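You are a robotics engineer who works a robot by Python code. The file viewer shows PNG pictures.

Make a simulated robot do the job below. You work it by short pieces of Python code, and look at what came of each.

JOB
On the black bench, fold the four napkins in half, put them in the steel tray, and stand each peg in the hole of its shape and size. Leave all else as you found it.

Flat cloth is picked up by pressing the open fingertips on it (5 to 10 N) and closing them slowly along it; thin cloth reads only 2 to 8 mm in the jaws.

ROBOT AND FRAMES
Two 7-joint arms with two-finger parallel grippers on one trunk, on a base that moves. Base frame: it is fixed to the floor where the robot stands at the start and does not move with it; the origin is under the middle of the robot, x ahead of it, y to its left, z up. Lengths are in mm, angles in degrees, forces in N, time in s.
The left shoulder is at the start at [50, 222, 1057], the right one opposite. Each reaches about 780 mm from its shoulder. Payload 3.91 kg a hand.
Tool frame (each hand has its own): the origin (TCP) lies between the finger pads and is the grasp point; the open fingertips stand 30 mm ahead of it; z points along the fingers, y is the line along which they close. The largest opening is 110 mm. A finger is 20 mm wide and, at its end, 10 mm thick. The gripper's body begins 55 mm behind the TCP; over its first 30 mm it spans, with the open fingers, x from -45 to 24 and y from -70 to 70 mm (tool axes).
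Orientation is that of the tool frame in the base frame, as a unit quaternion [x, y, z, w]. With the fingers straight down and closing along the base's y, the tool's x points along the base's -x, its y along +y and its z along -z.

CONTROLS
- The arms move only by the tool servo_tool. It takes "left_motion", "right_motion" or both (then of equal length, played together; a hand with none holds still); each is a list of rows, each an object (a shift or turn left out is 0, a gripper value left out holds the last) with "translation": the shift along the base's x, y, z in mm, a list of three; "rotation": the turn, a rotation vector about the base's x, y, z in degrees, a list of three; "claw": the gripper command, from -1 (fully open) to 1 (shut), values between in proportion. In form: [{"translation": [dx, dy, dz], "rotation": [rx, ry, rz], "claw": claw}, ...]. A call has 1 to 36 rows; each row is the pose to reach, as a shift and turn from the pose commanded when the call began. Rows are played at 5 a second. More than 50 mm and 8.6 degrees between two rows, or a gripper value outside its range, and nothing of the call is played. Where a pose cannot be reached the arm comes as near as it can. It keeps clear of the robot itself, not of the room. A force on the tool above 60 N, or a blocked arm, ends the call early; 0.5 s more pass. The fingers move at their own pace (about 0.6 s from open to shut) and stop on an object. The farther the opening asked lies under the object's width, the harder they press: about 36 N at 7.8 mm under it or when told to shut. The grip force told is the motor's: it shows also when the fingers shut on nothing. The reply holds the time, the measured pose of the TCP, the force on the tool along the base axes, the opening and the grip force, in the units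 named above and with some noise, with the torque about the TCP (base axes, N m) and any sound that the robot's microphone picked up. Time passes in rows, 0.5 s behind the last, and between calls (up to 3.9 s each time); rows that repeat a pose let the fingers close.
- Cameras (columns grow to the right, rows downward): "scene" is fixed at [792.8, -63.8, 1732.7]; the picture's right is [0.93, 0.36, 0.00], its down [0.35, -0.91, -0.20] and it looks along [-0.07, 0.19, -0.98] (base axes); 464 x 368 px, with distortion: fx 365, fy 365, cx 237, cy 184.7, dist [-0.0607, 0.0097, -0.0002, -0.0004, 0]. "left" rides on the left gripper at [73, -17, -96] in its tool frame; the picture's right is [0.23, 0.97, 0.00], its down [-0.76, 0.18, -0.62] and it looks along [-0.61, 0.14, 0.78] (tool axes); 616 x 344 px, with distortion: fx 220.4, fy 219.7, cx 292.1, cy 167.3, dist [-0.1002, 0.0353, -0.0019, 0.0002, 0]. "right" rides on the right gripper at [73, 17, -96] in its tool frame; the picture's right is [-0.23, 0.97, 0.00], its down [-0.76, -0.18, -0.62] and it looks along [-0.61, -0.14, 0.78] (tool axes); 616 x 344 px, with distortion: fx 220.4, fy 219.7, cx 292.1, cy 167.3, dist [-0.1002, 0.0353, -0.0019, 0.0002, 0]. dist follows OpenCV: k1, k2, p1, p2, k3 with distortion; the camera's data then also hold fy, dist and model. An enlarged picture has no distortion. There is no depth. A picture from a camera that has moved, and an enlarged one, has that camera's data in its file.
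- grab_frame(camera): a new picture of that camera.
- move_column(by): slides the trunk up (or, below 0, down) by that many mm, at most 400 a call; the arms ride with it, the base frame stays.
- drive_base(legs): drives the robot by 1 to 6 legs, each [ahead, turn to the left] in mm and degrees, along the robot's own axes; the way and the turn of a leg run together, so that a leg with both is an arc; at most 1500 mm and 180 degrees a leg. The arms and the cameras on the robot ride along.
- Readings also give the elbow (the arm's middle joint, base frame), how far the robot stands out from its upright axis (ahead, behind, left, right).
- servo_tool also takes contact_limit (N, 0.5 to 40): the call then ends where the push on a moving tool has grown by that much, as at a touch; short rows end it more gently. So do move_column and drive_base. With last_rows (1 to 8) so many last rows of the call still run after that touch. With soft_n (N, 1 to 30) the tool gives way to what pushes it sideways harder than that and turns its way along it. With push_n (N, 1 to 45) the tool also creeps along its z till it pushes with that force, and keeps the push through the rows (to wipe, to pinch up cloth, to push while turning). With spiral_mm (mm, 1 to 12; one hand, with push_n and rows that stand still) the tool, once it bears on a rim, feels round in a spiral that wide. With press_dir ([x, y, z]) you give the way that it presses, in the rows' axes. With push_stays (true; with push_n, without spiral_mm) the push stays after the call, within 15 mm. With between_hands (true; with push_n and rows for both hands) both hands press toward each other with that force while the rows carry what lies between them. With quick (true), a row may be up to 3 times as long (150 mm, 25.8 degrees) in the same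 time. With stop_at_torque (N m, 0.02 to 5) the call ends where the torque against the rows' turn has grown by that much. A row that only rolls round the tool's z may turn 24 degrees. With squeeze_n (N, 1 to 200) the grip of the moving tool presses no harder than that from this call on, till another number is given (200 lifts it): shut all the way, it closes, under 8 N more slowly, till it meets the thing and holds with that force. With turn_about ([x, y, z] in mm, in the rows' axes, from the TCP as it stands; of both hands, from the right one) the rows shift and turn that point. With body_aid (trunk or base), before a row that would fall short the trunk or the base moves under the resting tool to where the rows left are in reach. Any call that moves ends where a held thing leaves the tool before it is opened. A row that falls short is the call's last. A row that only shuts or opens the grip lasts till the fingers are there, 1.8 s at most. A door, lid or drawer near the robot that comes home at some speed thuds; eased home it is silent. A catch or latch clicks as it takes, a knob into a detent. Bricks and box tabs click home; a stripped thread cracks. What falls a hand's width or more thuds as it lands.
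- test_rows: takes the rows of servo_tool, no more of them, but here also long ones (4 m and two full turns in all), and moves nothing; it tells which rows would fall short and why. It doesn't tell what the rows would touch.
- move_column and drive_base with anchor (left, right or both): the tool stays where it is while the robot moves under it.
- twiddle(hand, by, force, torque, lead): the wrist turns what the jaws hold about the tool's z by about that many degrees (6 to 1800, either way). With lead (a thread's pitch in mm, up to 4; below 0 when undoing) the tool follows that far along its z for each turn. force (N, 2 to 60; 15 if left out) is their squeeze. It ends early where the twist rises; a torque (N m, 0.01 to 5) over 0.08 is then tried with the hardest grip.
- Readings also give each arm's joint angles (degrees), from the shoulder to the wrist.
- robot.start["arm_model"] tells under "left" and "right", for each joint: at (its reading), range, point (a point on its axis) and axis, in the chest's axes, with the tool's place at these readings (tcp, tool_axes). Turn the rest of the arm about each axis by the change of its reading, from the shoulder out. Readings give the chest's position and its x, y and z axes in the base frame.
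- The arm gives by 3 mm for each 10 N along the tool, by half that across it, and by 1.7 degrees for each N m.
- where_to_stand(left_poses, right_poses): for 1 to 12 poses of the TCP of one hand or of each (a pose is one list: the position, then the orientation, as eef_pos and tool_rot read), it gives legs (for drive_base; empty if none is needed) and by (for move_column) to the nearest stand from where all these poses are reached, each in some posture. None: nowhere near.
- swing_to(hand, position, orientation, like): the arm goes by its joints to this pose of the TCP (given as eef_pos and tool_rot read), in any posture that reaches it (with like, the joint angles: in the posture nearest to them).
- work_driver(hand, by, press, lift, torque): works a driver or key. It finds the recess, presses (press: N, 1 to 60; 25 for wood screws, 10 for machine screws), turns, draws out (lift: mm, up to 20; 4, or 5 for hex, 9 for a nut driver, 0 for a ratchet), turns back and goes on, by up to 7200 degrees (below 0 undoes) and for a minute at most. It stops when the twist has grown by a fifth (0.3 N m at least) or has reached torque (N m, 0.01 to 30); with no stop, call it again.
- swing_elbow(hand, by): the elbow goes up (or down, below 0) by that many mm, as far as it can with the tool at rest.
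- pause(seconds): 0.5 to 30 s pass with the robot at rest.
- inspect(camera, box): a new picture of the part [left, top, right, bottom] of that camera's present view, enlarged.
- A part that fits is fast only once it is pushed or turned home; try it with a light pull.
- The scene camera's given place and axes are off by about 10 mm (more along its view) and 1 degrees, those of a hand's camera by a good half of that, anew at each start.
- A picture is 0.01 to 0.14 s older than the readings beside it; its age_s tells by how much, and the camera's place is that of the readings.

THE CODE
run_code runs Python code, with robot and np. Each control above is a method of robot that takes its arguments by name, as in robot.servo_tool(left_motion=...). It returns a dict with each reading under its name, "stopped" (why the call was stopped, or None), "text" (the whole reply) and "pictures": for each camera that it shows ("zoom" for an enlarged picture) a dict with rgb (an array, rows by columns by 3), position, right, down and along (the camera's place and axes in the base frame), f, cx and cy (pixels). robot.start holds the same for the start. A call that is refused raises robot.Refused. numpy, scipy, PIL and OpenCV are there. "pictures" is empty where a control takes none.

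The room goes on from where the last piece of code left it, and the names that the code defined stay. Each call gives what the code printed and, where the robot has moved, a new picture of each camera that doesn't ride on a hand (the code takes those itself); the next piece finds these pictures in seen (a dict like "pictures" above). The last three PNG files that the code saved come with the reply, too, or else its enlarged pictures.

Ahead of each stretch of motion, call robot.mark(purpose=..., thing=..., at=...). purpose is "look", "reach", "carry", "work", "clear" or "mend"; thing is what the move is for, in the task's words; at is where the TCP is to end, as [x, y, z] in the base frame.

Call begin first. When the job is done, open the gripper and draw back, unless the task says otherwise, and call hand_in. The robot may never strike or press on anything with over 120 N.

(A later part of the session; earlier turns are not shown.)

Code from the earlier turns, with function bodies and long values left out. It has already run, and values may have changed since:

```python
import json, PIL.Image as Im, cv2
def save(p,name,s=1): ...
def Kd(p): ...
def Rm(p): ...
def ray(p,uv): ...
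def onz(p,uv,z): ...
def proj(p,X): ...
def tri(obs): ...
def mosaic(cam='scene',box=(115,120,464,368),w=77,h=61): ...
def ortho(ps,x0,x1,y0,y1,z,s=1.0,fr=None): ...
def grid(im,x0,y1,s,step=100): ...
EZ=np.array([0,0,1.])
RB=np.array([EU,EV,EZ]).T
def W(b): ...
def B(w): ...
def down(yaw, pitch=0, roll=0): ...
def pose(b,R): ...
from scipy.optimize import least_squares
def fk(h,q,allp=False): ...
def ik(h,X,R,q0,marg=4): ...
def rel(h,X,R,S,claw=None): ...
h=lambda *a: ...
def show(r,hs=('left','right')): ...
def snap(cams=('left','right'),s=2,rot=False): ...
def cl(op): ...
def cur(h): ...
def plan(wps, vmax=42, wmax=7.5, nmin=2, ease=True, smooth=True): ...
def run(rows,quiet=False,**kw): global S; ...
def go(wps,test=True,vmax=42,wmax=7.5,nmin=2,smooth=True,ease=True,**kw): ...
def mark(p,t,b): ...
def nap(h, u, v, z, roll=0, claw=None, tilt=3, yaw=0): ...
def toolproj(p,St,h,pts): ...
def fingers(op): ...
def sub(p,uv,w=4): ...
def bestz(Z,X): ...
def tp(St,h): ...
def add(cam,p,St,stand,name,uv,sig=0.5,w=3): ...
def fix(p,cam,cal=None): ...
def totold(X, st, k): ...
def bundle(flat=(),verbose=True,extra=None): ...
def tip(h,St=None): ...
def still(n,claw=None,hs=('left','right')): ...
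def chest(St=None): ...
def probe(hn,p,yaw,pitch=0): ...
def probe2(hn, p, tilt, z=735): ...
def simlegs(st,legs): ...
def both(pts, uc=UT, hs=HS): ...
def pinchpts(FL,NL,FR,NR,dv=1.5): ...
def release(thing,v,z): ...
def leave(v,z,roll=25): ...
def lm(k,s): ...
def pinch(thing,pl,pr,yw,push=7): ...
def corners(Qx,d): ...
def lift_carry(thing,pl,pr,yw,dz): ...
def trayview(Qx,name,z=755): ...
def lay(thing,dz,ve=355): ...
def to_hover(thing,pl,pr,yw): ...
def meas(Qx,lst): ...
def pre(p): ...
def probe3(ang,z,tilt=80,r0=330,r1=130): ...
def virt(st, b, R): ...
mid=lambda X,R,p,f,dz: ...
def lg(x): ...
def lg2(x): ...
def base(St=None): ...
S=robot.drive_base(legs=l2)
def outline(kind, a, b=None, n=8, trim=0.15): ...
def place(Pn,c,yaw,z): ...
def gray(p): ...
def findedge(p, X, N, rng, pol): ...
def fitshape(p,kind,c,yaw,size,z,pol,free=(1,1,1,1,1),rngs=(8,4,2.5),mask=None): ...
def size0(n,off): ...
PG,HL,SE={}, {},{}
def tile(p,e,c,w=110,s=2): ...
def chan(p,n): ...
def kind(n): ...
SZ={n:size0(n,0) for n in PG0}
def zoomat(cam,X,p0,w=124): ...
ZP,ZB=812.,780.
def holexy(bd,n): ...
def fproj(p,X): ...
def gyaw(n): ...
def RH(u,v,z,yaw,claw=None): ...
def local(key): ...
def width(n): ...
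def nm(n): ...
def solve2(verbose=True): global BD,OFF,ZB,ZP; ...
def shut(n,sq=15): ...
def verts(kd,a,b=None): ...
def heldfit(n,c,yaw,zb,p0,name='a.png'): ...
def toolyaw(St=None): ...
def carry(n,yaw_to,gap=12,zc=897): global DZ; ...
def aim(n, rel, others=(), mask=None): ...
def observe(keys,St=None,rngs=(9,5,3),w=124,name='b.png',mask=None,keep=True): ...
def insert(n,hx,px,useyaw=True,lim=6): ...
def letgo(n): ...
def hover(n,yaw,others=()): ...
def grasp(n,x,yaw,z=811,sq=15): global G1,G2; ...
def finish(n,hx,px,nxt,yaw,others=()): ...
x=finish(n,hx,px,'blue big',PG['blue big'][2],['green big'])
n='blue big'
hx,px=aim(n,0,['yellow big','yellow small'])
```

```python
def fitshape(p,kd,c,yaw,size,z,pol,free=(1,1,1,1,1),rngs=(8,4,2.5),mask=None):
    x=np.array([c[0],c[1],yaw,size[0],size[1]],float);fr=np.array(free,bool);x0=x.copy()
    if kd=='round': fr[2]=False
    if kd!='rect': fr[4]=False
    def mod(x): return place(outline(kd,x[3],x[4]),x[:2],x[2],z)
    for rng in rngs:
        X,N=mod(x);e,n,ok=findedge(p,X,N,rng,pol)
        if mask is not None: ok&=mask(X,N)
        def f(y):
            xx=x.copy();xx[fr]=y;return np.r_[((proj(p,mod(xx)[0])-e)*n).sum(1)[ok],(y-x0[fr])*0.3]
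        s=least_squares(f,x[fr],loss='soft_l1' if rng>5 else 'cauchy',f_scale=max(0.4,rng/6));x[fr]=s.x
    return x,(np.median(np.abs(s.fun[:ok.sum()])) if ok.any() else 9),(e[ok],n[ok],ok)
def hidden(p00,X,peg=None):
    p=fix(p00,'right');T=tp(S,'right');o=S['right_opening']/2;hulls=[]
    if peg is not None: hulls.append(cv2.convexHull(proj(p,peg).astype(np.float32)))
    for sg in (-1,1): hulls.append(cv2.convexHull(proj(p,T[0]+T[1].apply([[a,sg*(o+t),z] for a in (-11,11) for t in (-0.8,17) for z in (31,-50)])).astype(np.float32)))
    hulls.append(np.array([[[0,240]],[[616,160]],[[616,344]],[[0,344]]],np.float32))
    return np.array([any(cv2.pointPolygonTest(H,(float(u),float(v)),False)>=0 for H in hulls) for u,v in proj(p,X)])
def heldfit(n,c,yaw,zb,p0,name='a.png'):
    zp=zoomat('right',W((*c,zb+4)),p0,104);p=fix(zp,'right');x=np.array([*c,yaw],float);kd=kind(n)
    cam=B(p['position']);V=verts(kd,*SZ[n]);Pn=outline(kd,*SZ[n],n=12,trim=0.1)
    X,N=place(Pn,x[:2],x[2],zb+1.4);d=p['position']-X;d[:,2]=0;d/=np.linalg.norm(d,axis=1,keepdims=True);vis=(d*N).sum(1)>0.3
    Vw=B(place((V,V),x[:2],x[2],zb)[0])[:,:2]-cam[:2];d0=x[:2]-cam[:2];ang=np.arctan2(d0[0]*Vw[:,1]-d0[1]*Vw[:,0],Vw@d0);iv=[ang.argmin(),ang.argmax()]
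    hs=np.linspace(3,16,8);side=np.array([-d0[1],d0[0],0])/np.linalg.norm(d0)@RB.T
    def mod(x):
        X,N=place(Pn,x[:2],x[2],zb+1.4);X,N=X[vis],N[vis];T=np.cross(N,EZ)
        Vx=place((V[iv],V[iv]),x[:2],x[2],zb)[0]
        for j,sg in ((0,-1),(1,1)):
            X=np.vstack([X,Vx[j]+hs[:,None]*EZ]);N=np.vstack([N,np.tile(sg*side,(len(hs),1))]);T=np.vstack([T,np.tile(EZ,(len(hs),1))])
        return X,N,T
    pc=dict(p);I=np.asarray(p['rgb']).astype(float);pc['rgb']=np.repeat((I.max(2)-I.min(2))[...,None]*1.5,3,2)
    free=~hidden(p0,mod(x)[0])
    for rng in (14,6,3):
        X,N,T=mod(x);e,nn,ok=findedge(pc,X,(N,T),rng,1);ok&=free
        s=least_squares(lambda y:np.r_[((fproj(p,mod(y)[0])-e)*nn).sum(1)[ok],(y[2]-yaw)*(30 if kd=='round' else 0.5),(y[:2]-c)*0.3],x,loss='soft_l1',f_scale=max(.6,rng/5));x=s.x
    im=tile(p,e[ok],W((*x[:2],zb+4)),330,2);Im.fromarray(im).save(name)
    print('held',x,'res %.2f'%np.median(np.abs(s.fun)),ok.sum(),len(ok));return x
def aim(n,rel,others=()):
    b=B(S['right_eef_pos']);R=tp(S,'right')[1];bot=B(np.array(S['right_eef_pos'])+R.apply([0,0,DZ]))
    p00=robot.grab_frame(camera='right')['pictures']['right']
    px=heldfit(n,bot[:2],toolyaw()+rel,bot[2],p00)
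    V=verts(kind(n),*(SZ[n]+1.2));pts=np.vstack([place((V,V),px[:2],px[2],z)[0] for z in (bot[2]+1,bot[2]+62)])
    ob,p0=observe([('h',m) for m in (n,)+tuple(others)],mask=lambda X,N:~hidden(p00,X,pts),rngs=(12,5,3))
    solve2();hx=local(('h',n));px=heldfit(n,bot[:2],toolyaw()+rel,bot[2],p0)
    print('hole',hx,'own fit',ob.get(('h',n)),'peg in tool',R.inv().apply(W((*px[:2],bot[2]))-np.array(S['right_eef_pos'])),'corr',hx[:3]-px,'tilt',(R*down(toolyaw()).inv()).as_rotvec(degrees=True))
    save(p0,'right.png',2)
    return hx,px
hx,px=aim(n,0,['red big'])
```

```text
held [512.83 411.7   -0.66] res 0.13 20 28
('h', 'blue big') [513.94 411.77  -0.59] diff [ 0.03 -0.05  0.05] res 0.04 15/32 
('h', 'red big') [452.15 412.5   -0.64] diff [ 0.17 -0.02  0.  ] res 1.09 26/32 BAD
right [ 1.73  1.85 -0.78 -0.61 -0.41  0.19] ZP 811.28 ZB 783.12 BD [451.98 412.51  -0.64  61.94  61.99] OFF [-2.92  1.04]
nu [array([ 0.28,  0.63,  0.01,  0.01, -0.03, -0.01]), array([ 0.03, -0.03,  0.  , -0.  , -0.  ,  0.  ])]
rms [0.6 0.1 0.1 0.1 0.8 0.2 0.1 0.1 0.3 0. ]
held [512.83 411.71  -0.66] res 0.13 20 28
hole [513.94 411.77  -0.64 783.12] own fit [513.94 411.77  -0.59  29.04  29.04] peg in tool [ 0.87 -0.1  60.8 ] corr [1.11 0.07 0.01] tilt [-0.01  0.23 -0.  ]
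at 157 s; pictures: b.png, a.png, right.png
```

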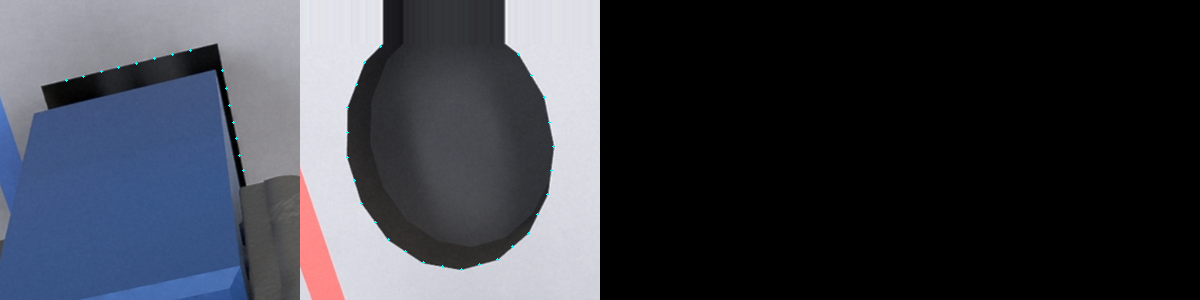

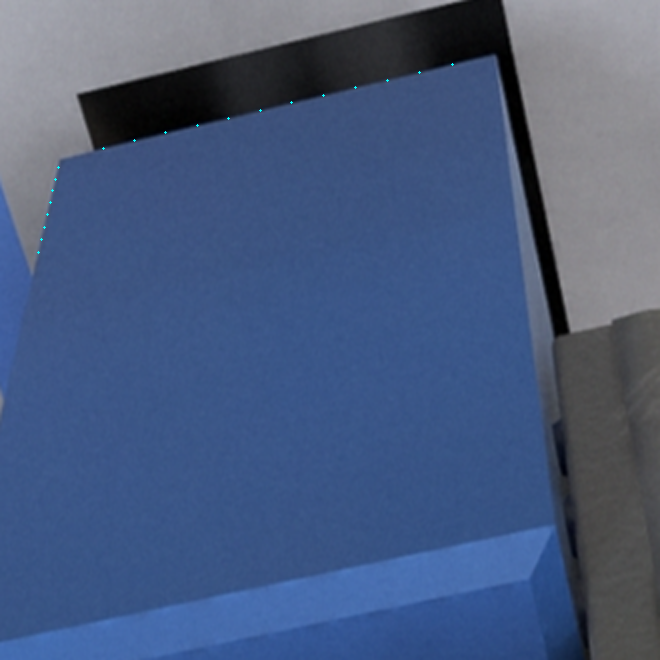

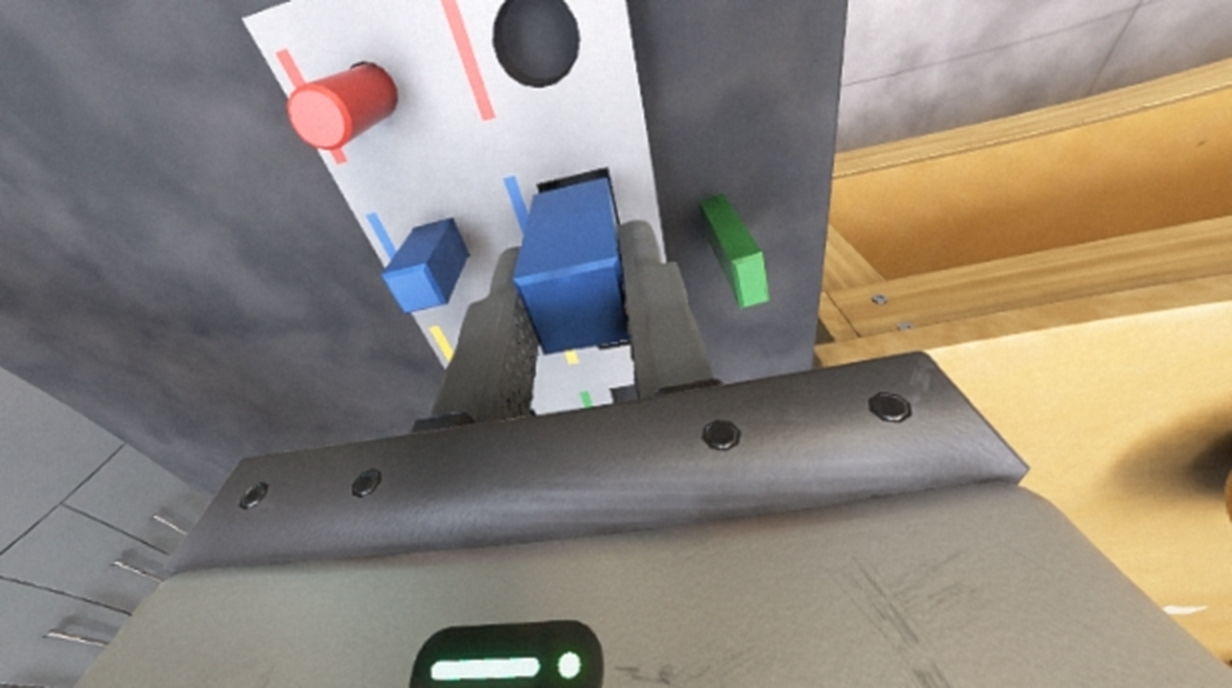

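```python
x=finish(n,hx,px,'green big',PG['green big'][2]);n='green big'
```

```text
t 160.6 stopped stopped in row 12 (right hand): the force on the tool changed by as much as was asked; the commanded pose now lies on the row's line, as far along as the tool got
right B [515.5 412.1 822.4] F [0.3, 0.3, 1.1] M [-0.26, -0.04, 0.11] op 27.7 gf 14.5 q [ 102.  124. -101.   83.  -96.   88.  -63.]
base [ 341. -256.] 155.8 out [460.0, 290.0, 500.0, 740.0] chest z 1058.2
right joints allow a turn about the tool's z of: [240.0, -110.0]
stopped in row 12 (right hand): the force on the tool changed by as much as was asked; the commanded pose now lies on the row's line, as far along as the tool got
peg bottom at 21.5 under the top
t 164.2 stopped None
right B [ 93.8 316.9 865.2] F [0.8, 2.5, -0.3] M [-0.41, 0.11, -0.01] op 40.7 gf 0.1 q [  97.   67. -100.   85.  -86.   87.  -11.]
base [ 341. -256.] 155.8 out [560.0, 290.0, 500.0, 550.0] chest z 1058.1
right joints allow a turn about the tool's z of: [180.0, -160.0]
('p', 'green big') [ 94.82 316.97   4.51] diff [ 0.43 -0.25 -0.  ] res 0.12 32/32 
right [ 1.74  1.85 -0.79 -0.62 -0.4   0.18] ZP 811.28 ZB 783.14 BD [452.02 412.53  -0.63  61.93  61.99] OFF [-2.93  1.04]
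nu [array([ 0.  , -0.05,  0.  , -0.  , -0.  ,  0.  ]), array([ 0.4 , -0.15, -0.09, -0.  ,  0.  , -0.  ])]
rms [0.1 0.1 0.1 0.8 0.2 0.1 0.1 0.3 0.  0.1]
[ 94.87 316.99   4.52 811.19] own [ 94.82 316.97   4.51  33.48  15.28]
at 164 s; pictures: scene, a.png, b.png, right.png
```

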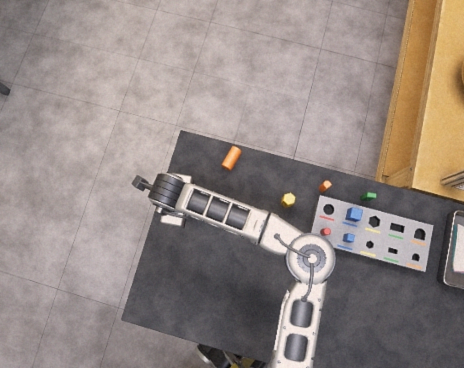

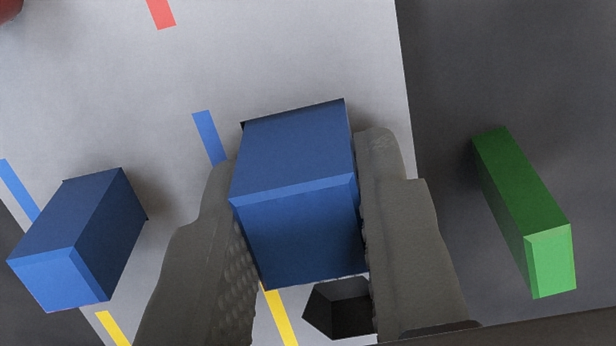

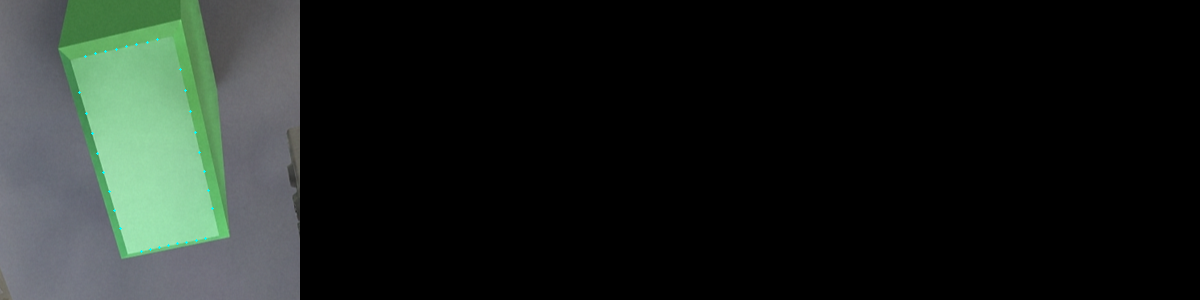

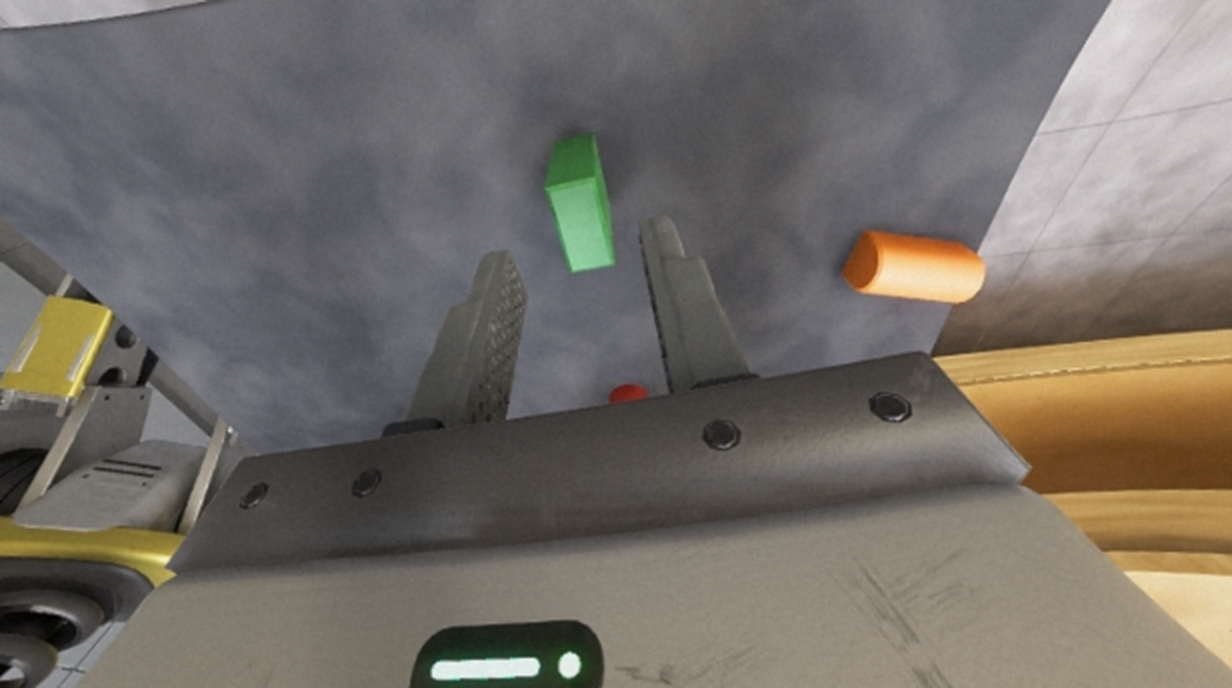

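```python
LY=[(robot.inspect(camera='right',box=[400,95,520,165])['pictures']['zoom'],'right',S)]
grasp(n,x,x[2])
carry(n,HL[n][2])
hx,px=aim(n,0,['yellow big','yellow small','green small'])
zs2=robot.inspect(camera='scene',box=[195,128,272,189])['pictures']['zoom']
```

```text
t 167.9 stopped None
right B [ 95.1 316.9 811.1] F [0.0, 1.3, 0.7] M [-0.41, -0.04, 0.09] op 17.9 gf 13.2 q [  91.   67. -102.   85.  -89.   79.  -11.]
base [ 341. -256.] 155.8 out [560.0, 290.0, 500.0, 550.0] chest z 1058.1
right joints allow a turn about the tool's z of: [180.0, -160.0]
t 172.1 stopped None
right B [638.2 410.8 856. ] F [-0.9, 0.8, -0.1] M [-0.28, -0.19, 0.11] op 17.9 gf 13.9 q [ 97. 128. -93.  67. -95.  91. -85.]
base [ 341. -256.] 155.8 out [460.0, 290.0, 500.0, 790.0] chest z 1064.6
right joints allow a turn about the tool's z of: [260.0, -80.0]
held [637.38 410.85  -0.57] res 0.07 20 28
('h', 'green big') [638.47 410.22  -0.6 ] diff [ 0.66 -0.27  0.03] res 0.04 14/32 
('h', 'yellow big') [576.59 410.92  -0.7 ] diff [ 0.72 -0.25 -0.07] res 0.15 38/48 
('h', 'yellow small') [575.96 349.12  -0.62] diff [ 0.76 -0.06  0.01] res 0.15 48/48 
('h', 'green small') [637.77 348.41  -0.62] diff [ 0.65 -0.09  0.02] res 0.10 32/32 
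right [ 1.79  1.89 -0.82 -0.6  -0.42  0.19] ZP 811.22 ZB 782.99 BD [452.17 412.49  -0.65  61.97  62.01] OFF [-2.92  1.05]
nu [array([ 0.44, -0.15, -0.08, -0.  ,  0.  , -0.  ]), array([ 0.49, -0.16, -0.25,  0.02, -0.03,  0.01])]
rms [0.2 0.1 0.1 0.3 0.  0.1 0.1 0.  0.1 0. ]
held [637.36 410.86  -0.57] res 0.06 20 28
hole [638.57 410.22  -0.64 782.74] own fit [638.47 410.22  -0.6   37.44  19.24] peg in tool [ 0.68  0.14 61.1 ] corr [ 1.21 -0.65 -0.07] tilt [-0.12  0.11  0.  ]
at 172 s; pictures: scene, b.png, a.png, right.png
```

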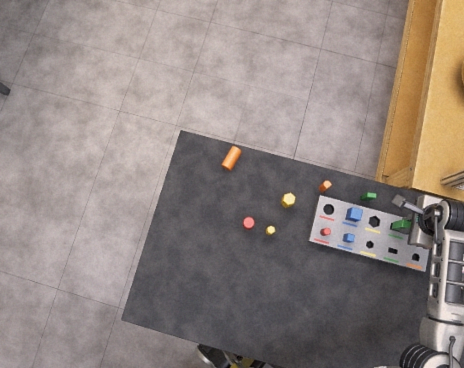

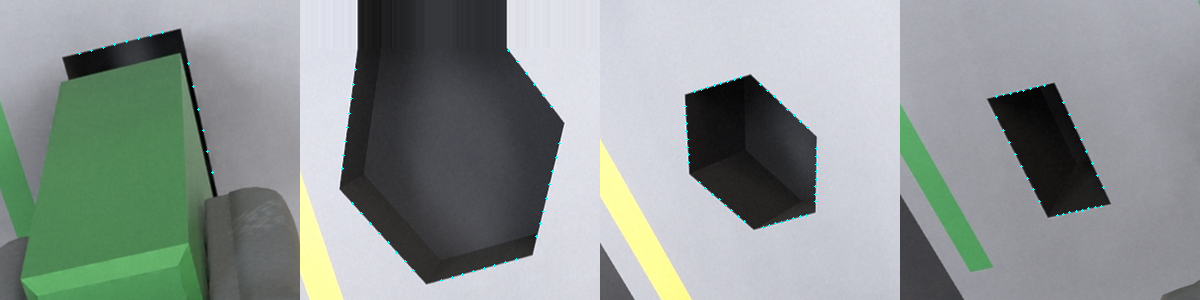

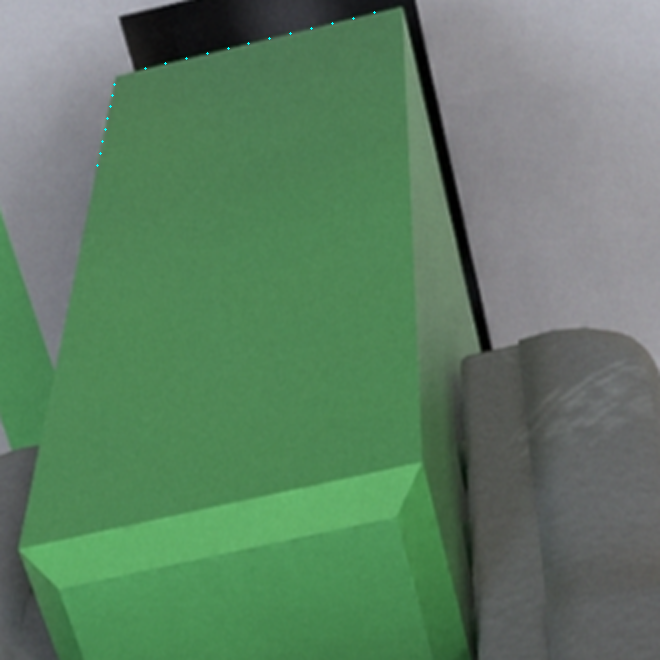

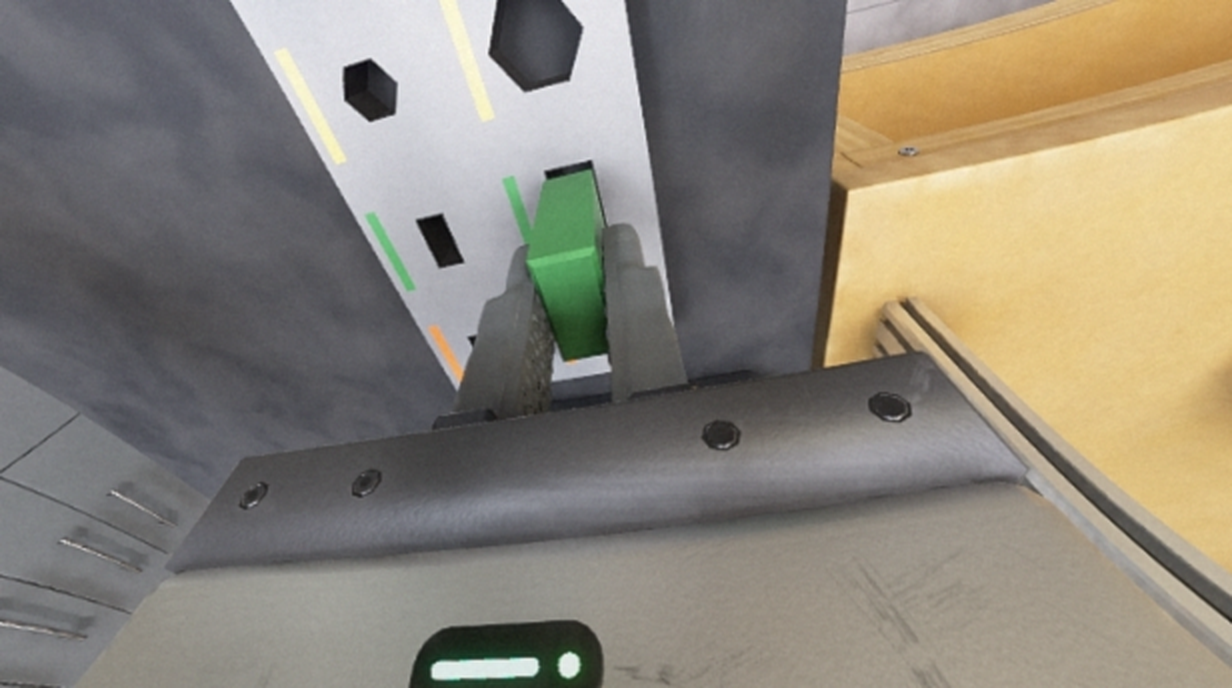

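```python
def hover(n,yaw,others=(),extra=22):
    b=B(S['right_eef_pos']);y0=toolyaw();t=PG[n][:2];d=t-b[:2];L=np.linalg.norm(d);d/=L;op=cl(width(n)+EX.get(n,22))
    mark('reach',nm(n),(*t,868))
    go({'right':[RH(*b[:2],b[2]+30,y0),RH(*(b[:2]+d*22),874,y0+(yaw-y0)*.08),RH(*t,868,yaw,op)]},vmax=40)
    ob,p0=observe([('p',m) for m in (n,)+tuple(others)]);solve2();x=local(('p',n));print(x,'own',ob.get(('p',n)))
    save(p0,'right.png',2);return x
EX={'green small':17,'orange small':18}
x=finish(n,hx,px,'green small',PG['green small'][2]);n='green small'
```

```text
t 175.3 stopped stopped in row 12 (right hand): the force on the tool changed by as much as was asked; the commanded pose now lies on the row's line, as far along as the tool got
right B [638.4 410.3 822.8] F [0.5, 0.9, -0.6] M [-0.24, 0.01, 0.15] op 17.9 gf 13.1 q [100. 129. -99.  66. -95.  86. -85.]
base [ 341. -256.] 155.8 out [460.0, 290.0, 500.0, 790.0] chest z 1064.6
right joints allow a turn about the tool's z of: [260.0, -80.0]
stopped in row 12 (right hand): the force on the tool changed by as much as was asked; the commanded pose now lies on the row's line, as far along as the tool got
peg bottom at 21.3 under the top
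t 177.2 stopped None
right B [547.8 472.5 868. ] F [0.2, 1.7, 0.2] M [-0.16, -0.04, -0.03] op 28.9 gf 0.1 q [ 96. 112. -93.  58. -93.  91. -84.]
base [ 341. -256.] 155.8 out [460.0, 290.0, 500.0, 810.0] chest z 1064.1
right joints allow a turn about the tool's z of: [250.0, -80.0]
('p', 'green small') [547.62 471.83   6.59] diff [-0.05 -0.1  -0.14] res 0.02 16/32 
right [ 1.79  1.89 -0.82 -0.6  -0.42  0.19] ZP 811.22 ZB 782.99 BD [452.16 412.48  -0.65  61.97  62.01] OFF [-2.92  1.05]
nu [array([ 0.5 , -0.13, -0.25,  0.02, -0.03,  0.01]), array([-0.03, -0.08, -0.  , -0.  ,  0.  , -0.  ])]
rms [0.1 0.1 0.3 0.  0.1 0.1 0.  0.1 0.  0. ]
[547.62 471.83   6.69 811.21] own [547.62 471.83   6.59  20.48   8.78]
at 177 s; pictures: scene, a.png, b.png, right.png
```

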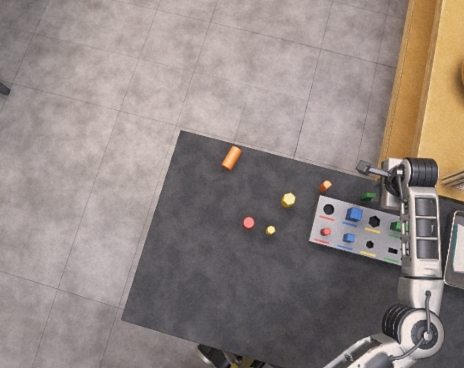

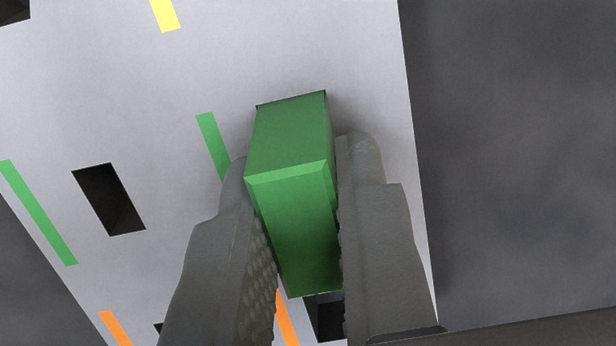

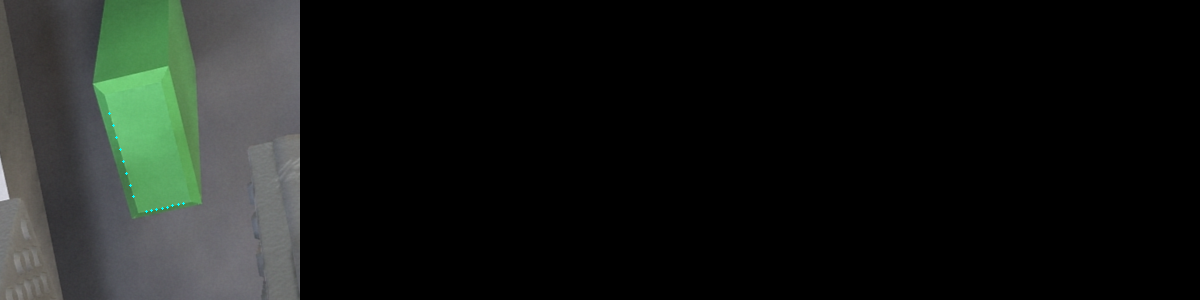

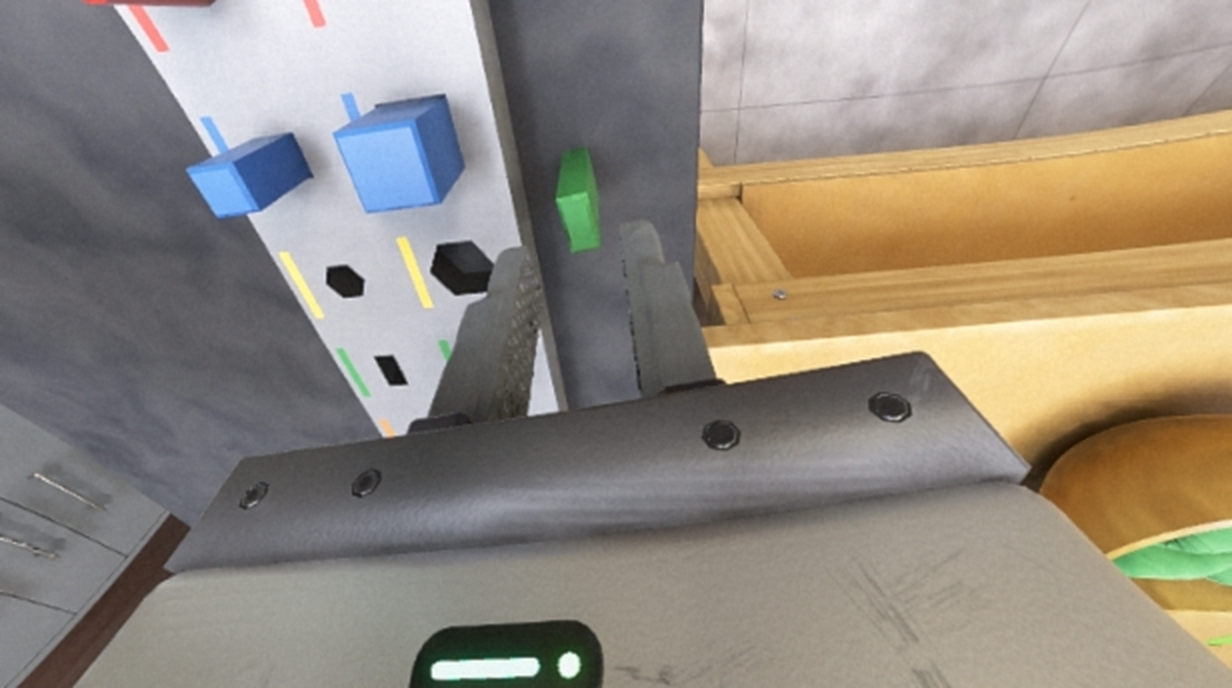

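```python
grasp(n,x,x[2],z=815)
carry(n,HL[n][2])
hx,px=aim(n,0,['yellow big','yellow small','orange big'])
```

```text
t 180.5 stopped None
right B [548.2 471.1 815.4] F [-1.1, 2.6, 0.4] M [-0.5, -0.14, -0.02] op 11.0 gf 16.2 q [  97.  112. -105.   58.  -88.   81.  -85.]
base [ 341. -256.] 155.8 out [460.0, 290.0, 500.0, 810.0] chest z 1064.1
right joints allow a turn about the tool's z of: [250.0, -80.0]
t 182.5 stopped None
right B [637.  348.7 860. ] F [-0.8, 1.4, -0.6] M [-0.39, -0.22, 0.05] op 11.0 gf 15.9 q [ 98. 141. -91.  86. -96.  93. -79.]
base [ 341. -256.] 155.8 out [460.0, 290.0, 500.0, 730.0] chest z 1064.7
right joints allow a turn about the tool's z of: [250.0, -90.0]
held [636.6  348.98  -0.67] res 0.06 20 28
('h', 'green small') [637.83 347.97  -0.67] diff [ 0.47 -0.4  -0.02] res 0.02 16/32 
('h', 'yellow big') [576.7  410.26  -0.69] diff [ 0.61 -0.81 -0.04] res 0.16 22/48 
('h', 'yellow small') [576.15 348.66  -0.62] diff [ 0.76 -0.41  0.02] res 0.31 48/48 
('h', 'orange big') [700.04 409.02  -0.49] diff [ 0.03 -0.66  0.16] res 0.13 40/40 
right [ 1.81  1.95 -0.87 -0.58 -0.42  0.2 ] ZP 811.14 ZB 782.79 BD [452.27 412.46  -0.66  61.98  62.02] OFF [-2.91  1.07]
nu [array([-0.11, -0.04, -0.01, -0.  ,  0.  , -0.  ]), array([ 0.62, -0.29, -0.73, -0.04, -0.03,  0.03])]
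rms [0.1 0.1 0.  0.1 0.1 0.  0.  0.2 0.1 0.2]
held [636.58 349.    -0.7 ] res 0.06 20 28
hole [638.12 347.91  -0.62 782.06] own fit [637.83 347.97  -0.67  24.45  12.75] peg in tool [ 0.47  0.27 65.4 ] corr [ 1.54 -1.1   0.08] tilt [0. 0. 0.]
at 183 s; pictures: scene, b.png, a.png, right.png
```

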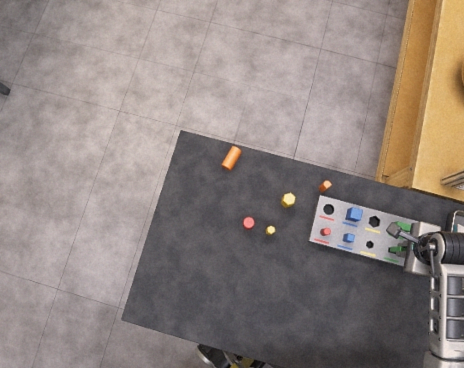

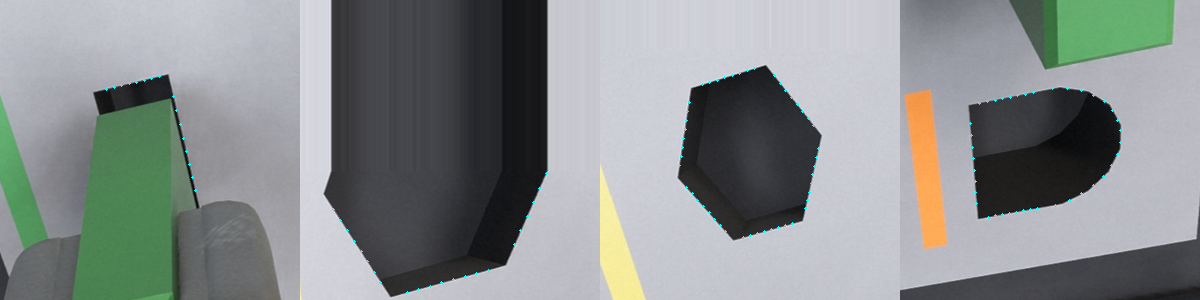

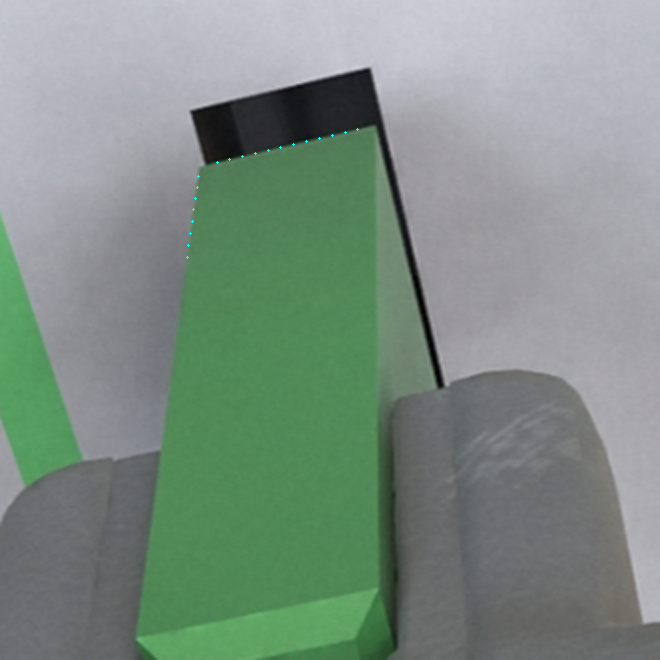

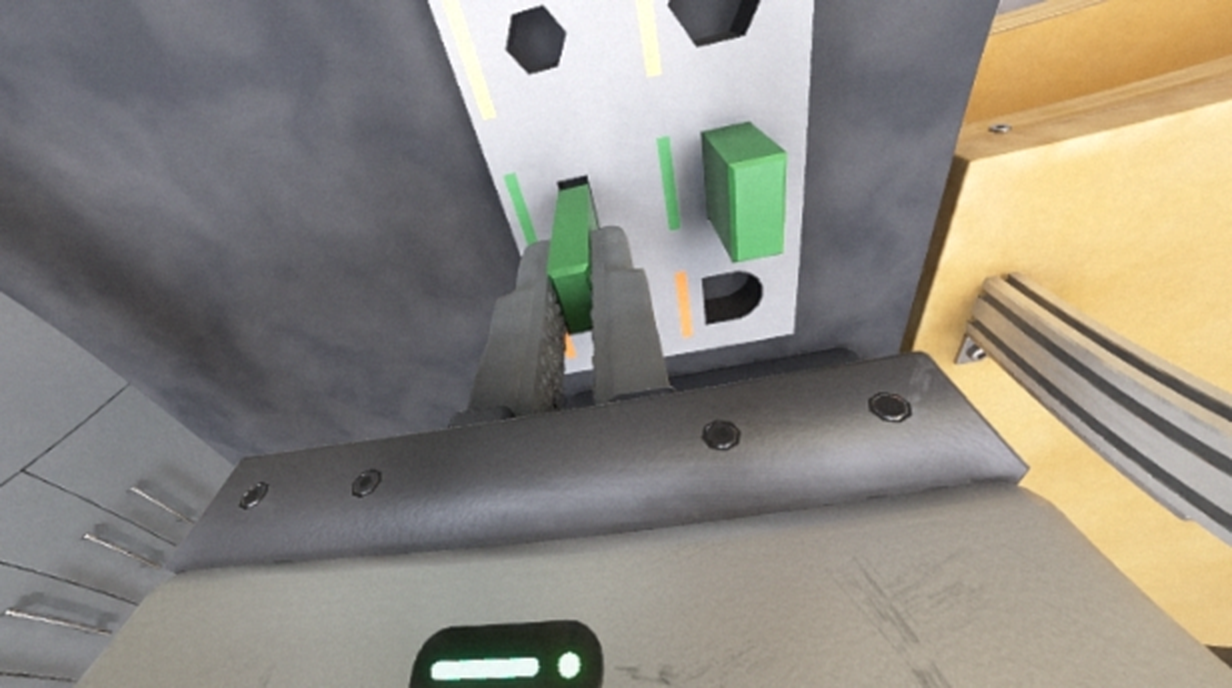

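```python
hx[:2]=(hx[:2]+np.array([637.83,347.97]))/2
x=finish(n,hx,px,'orange small',PG['orange small'][2]);n='orange small'
```

```text
t 185.7 stopped stopped in row 12 (right hand): the force on the tool changed by as much as was asked; the commanded pose now lies on the row's line, as far along as the tool got
right B [638.2 347.5 827.2] F [-0.4, 2.4, 0.2] M [-0.51, -0.06, 0.1] op 11.0 gf 16.8 q [100. 142. -96.  85. -98.  89. -79.]
base [ 341. -256.] 155.8 out [460.0, 290.0, 500.0, 730.0] chest z 1064.7
right joints allow a turn about the tool's z of: [260.0, -90.0]
stopped in row 12 (right hand): the force on the tool changed by as much as was asked; the commanded pose now lies on the row's line, as far along as the tool got
peg bottom at 21.0 under the top
t 188.4 stopped None
right B [429.  471.5 867.4] F [0.9, 2.5, -0.6] M [-0.38, 0.08, -0.01] op 35.7 gf 0.0 q [  96.  104.  -95.   68.  -91.   90. -113.]
base [ 341. -256.] 155.8 out [460.0, 290.0, 500.0, 750.0] chest z 1065.0
right joints allow a turn about the tool's z of: [280.0, -60.0]
('p', 'orange small') [429.19 470.65  52.88] diff [ 0.54 -0.48  0.08] res 0.21 40/40 
right [ 1.88  2.   -0.76 -0.58 -0.43  0.21] ZP 811.08 ZB 782.74 BD [452.43 412.46  -0.66  61.99  62.03] OFF [-2.91  1.07]
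nu [array([ 0.58, -0.24, -0.73, -0.03, -0.03,  0.03]), array([ 0.44, -0.29,  0.  , -0.01, -0.01,  0.  ])]
rms [0.1 0.  0.1 0.1 0.  0.  0.2 0.1 0.2 0.2]
[429.24 470.78  52.84 811.09] own [429.19 470.65  52.88  15.09  15.09]
at 188 s; pictures: scene, a.png, b.png, right.png
```

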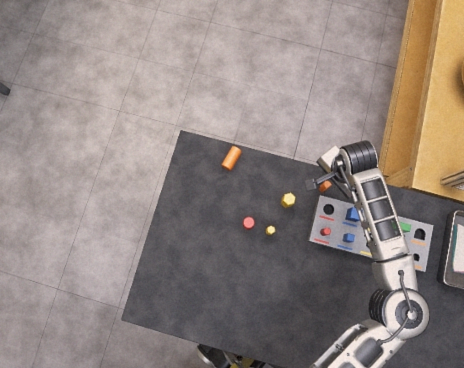

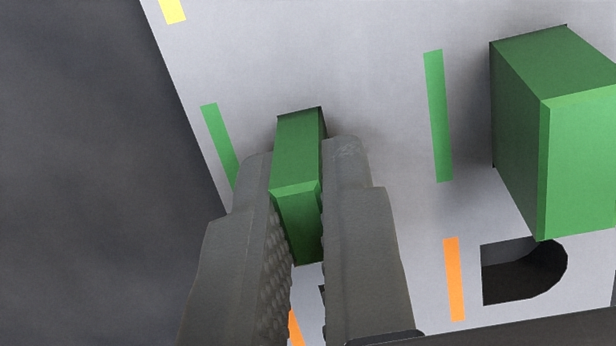

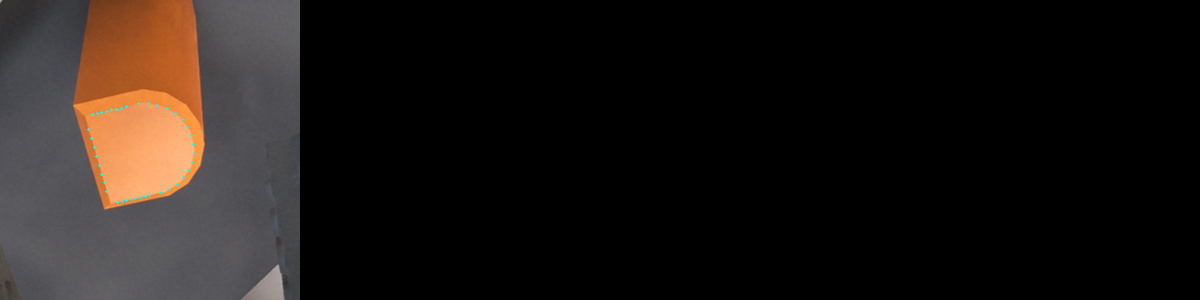

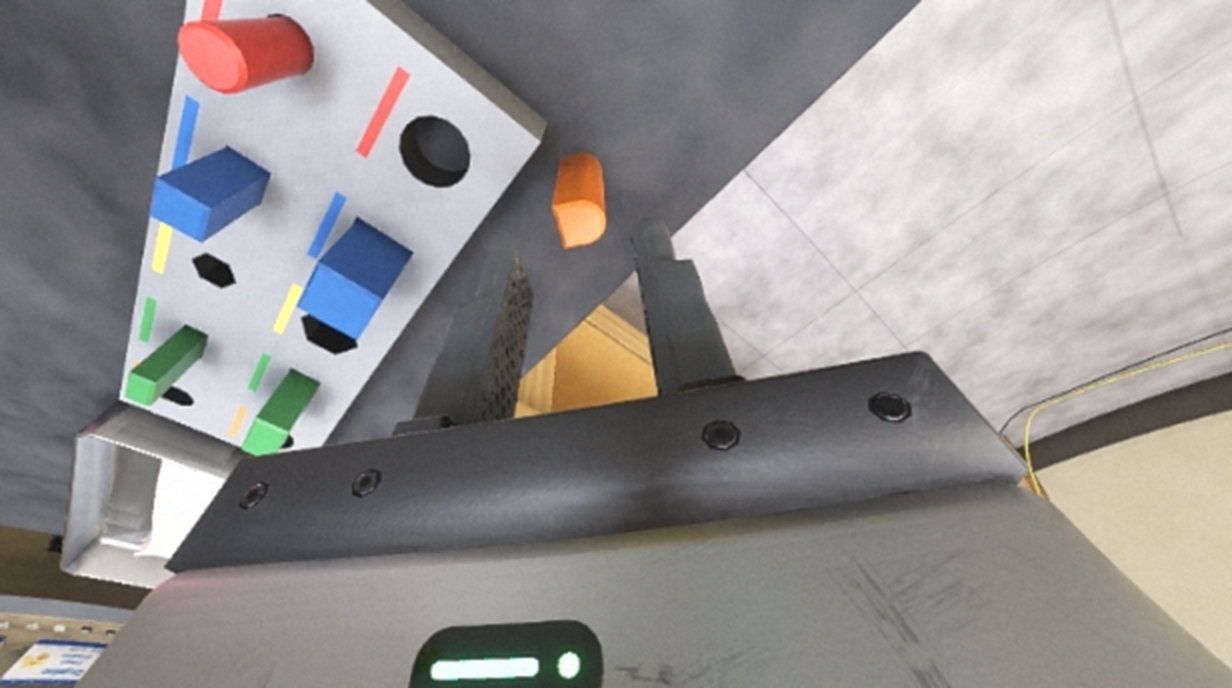

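```python
grasp(n,x,x[2],z=815)
carry(n,HL[n][2])
hx,px=aim(n,0,['orange big'])
```

```text
t 191.8 stopped None
right B [428.7 470.6 815.4] F [-0.9, 2.4, 1.1] M [-0.48, -0.23, 0.08] op 17.5 gf 13.8 q [  92.  104. -104.   68.  -86.   79. -112.]
base [ 341. -256.] 155.8 out [460.0, 290.0, 500.0, 740.0] chest z 1065.0
right joints allow a turn about the tool's z of: [280.0, -60.0]
t 194.7 stopped None
right B [700.2 347.3 860. ] F [-0.8, 0.9, -0.4] M [-0.28, -0.06, 0.02] op 17.5 gf 13.8 q [ 100.  142.  -89.   74. -100.   95.  -92.]
base [ 341. -256.] 155.8 out [460.0, 290.0, 500.0, 760.0] chest z 1067.4
right joints allow a turn about the tool's z of: [270.0, -80.0]
held [699.89 348.06  -0.16] res 0.15 34 39
('h', 'orange small') [699.61 347.71   0.06] diff [-0.03  0.14  0.72] res 0.11 20/40 
('h', 'orange big') [700.3  409.78  -0.48] diff [-0.06  0.18  0.18] res 0.16 40/40 
right [ 1.89  2.   -0.74 -0.59 -0.43  0.21] ZP 811.09 ZB 782.77 BD [452.42 412.46  -0.66  61.98  62.02] OFF [-2.91  1.07]
nu [array([ 0.45, -0.3 ,  0.  , -0.01, -0.01,  0.  ]), array([-0.05,  0.07,  0.12,  0.01, -0.  ,  0.03])]
rms [0.1 0.1 0.  0.  0.2 0.1 0.2 0.2 0.2 0.2]
held [699.9  348.06  -0.17] res 0.17 34 39
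hole [699.58 347.69  -0.63 782.89] own fit [699.61 347.71   0.06  19.07  19.07] peg in tool [ 0.08  0.49 65.4 ] corr [-0.31 -0.37 -0.46] tilt [ 0.22  0.24 -0.  ]
at 195 s; pictures: scene, b.png, a.png, right.png
```

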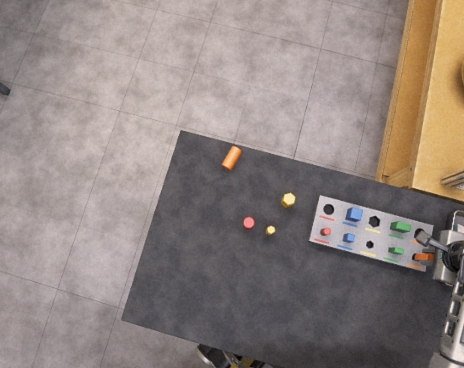

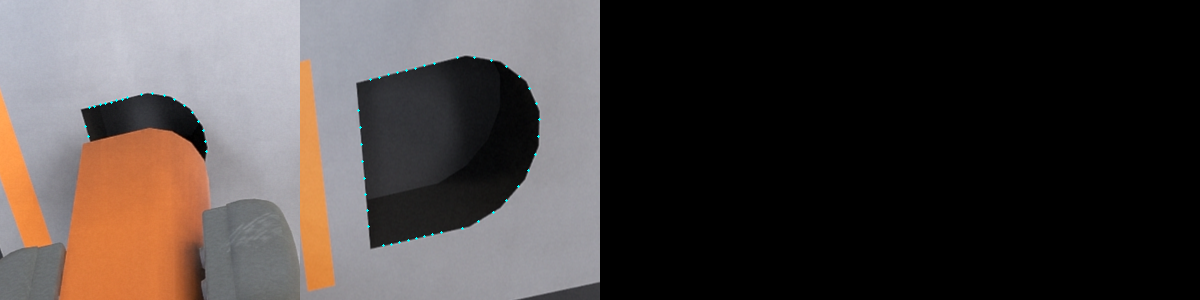

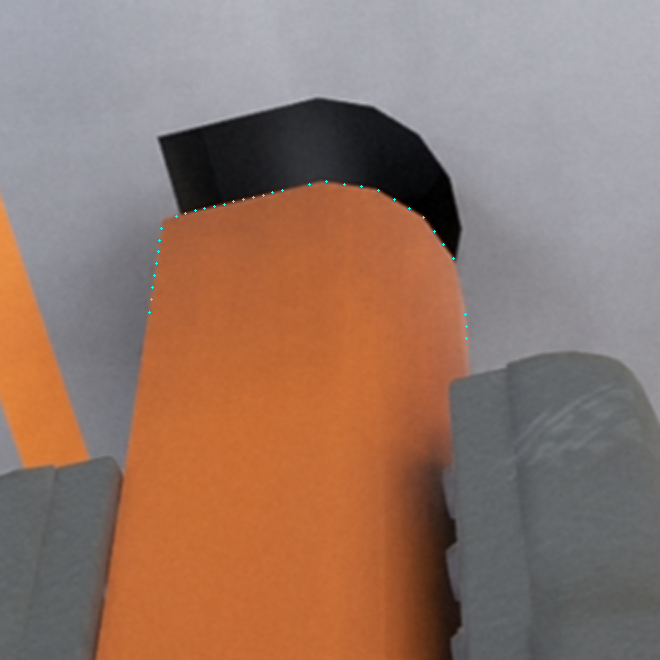

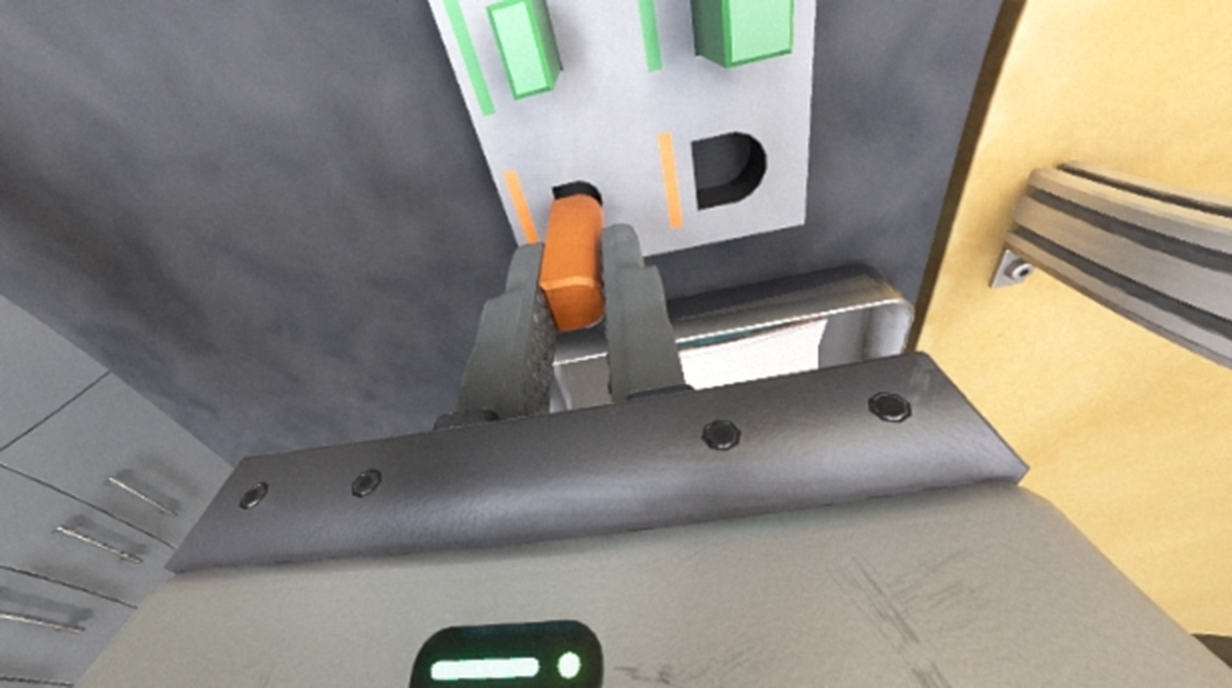

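```python
x=finish(n,hx,px,'yellow big',PG['yellow big'][2]-30,['yellow small','red big']);n='yellow big'
```

```text
t 197.8 stopped stopped in row 12 (right hand): the force on the tool changed by as much as was asked; the commanded pose now lies on the row's line, as far along as the tool got
right B [699.9 347.3 827.1] F [-1.3, 1.8, 0.6] M [-0.28, -0.2, 0.0] op 17.5 gf 14.1 q [ 103.  142.  -93.   73. -101.   92.  -92.]
base [ 341. -256.] 155.8 out [460.0, 290.0, 500.0, 760.0] chest z 1065.2
right joints allow a turn about the tool's z of: [280.0, -80.0]
stopped in row 12 (right hand): the force on the tool changed by as much as was asked; the commanded pose now lies on the row's line, as far along as the tool got
peg bottom at 21.1 under the top
t 201.1 stopped None
right B [341.8 408.9 868. ] F [0.3, 2.1, -0.7] M [-0.44, 0.01, -0.04] op 50.9 gf 0.0 q [ 106.  104. -103.   89.  -94.   93.  -10.]
base [ 341. -256.] 155.8 out [460.0, 290.0, 500.0, 660.0] chest z 1065.0
right joints allow a turn about the tool's z of: [180.0, -160.0]
('p', 'yellow big') [342.59 409.26   1.36] diff [-0.19  0.6   0.13] res 0.16 40/48 
('p', 'yellow small') [316.01 320.8   16.59] diff [-0.1   0.61 -0.04] res 0.26 48/48 
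('p', 'red big') [256.83 324.17  -2.26] diff [0.04 0.71 0.  ] res 0.45 31/32 
right [ 1.9   2.08 -0.7  -0.56 -0.43  0.21] ZP 811.03 ZB 782.71 BD [452.46 412.52  -0.66  61.98  62.02] OFF [-2.91  1.07]
nu [array([-0.06,  0.04,  0.15,  0.01, -0.  ,  0.03]), array([-0.15,  0.46, -0.22, -0.05, -0.03,  0.02])]
rms [0.  0.2 0.1 0.2 0.2 0.2 0.2 0.1 0.3 0.6]
[342.74 409.15   1.3  810.81] own [342.59 409.26   1.36  25.09  25.09]
at 201 s; pictures: scene, a.png, b.png, right.png
```

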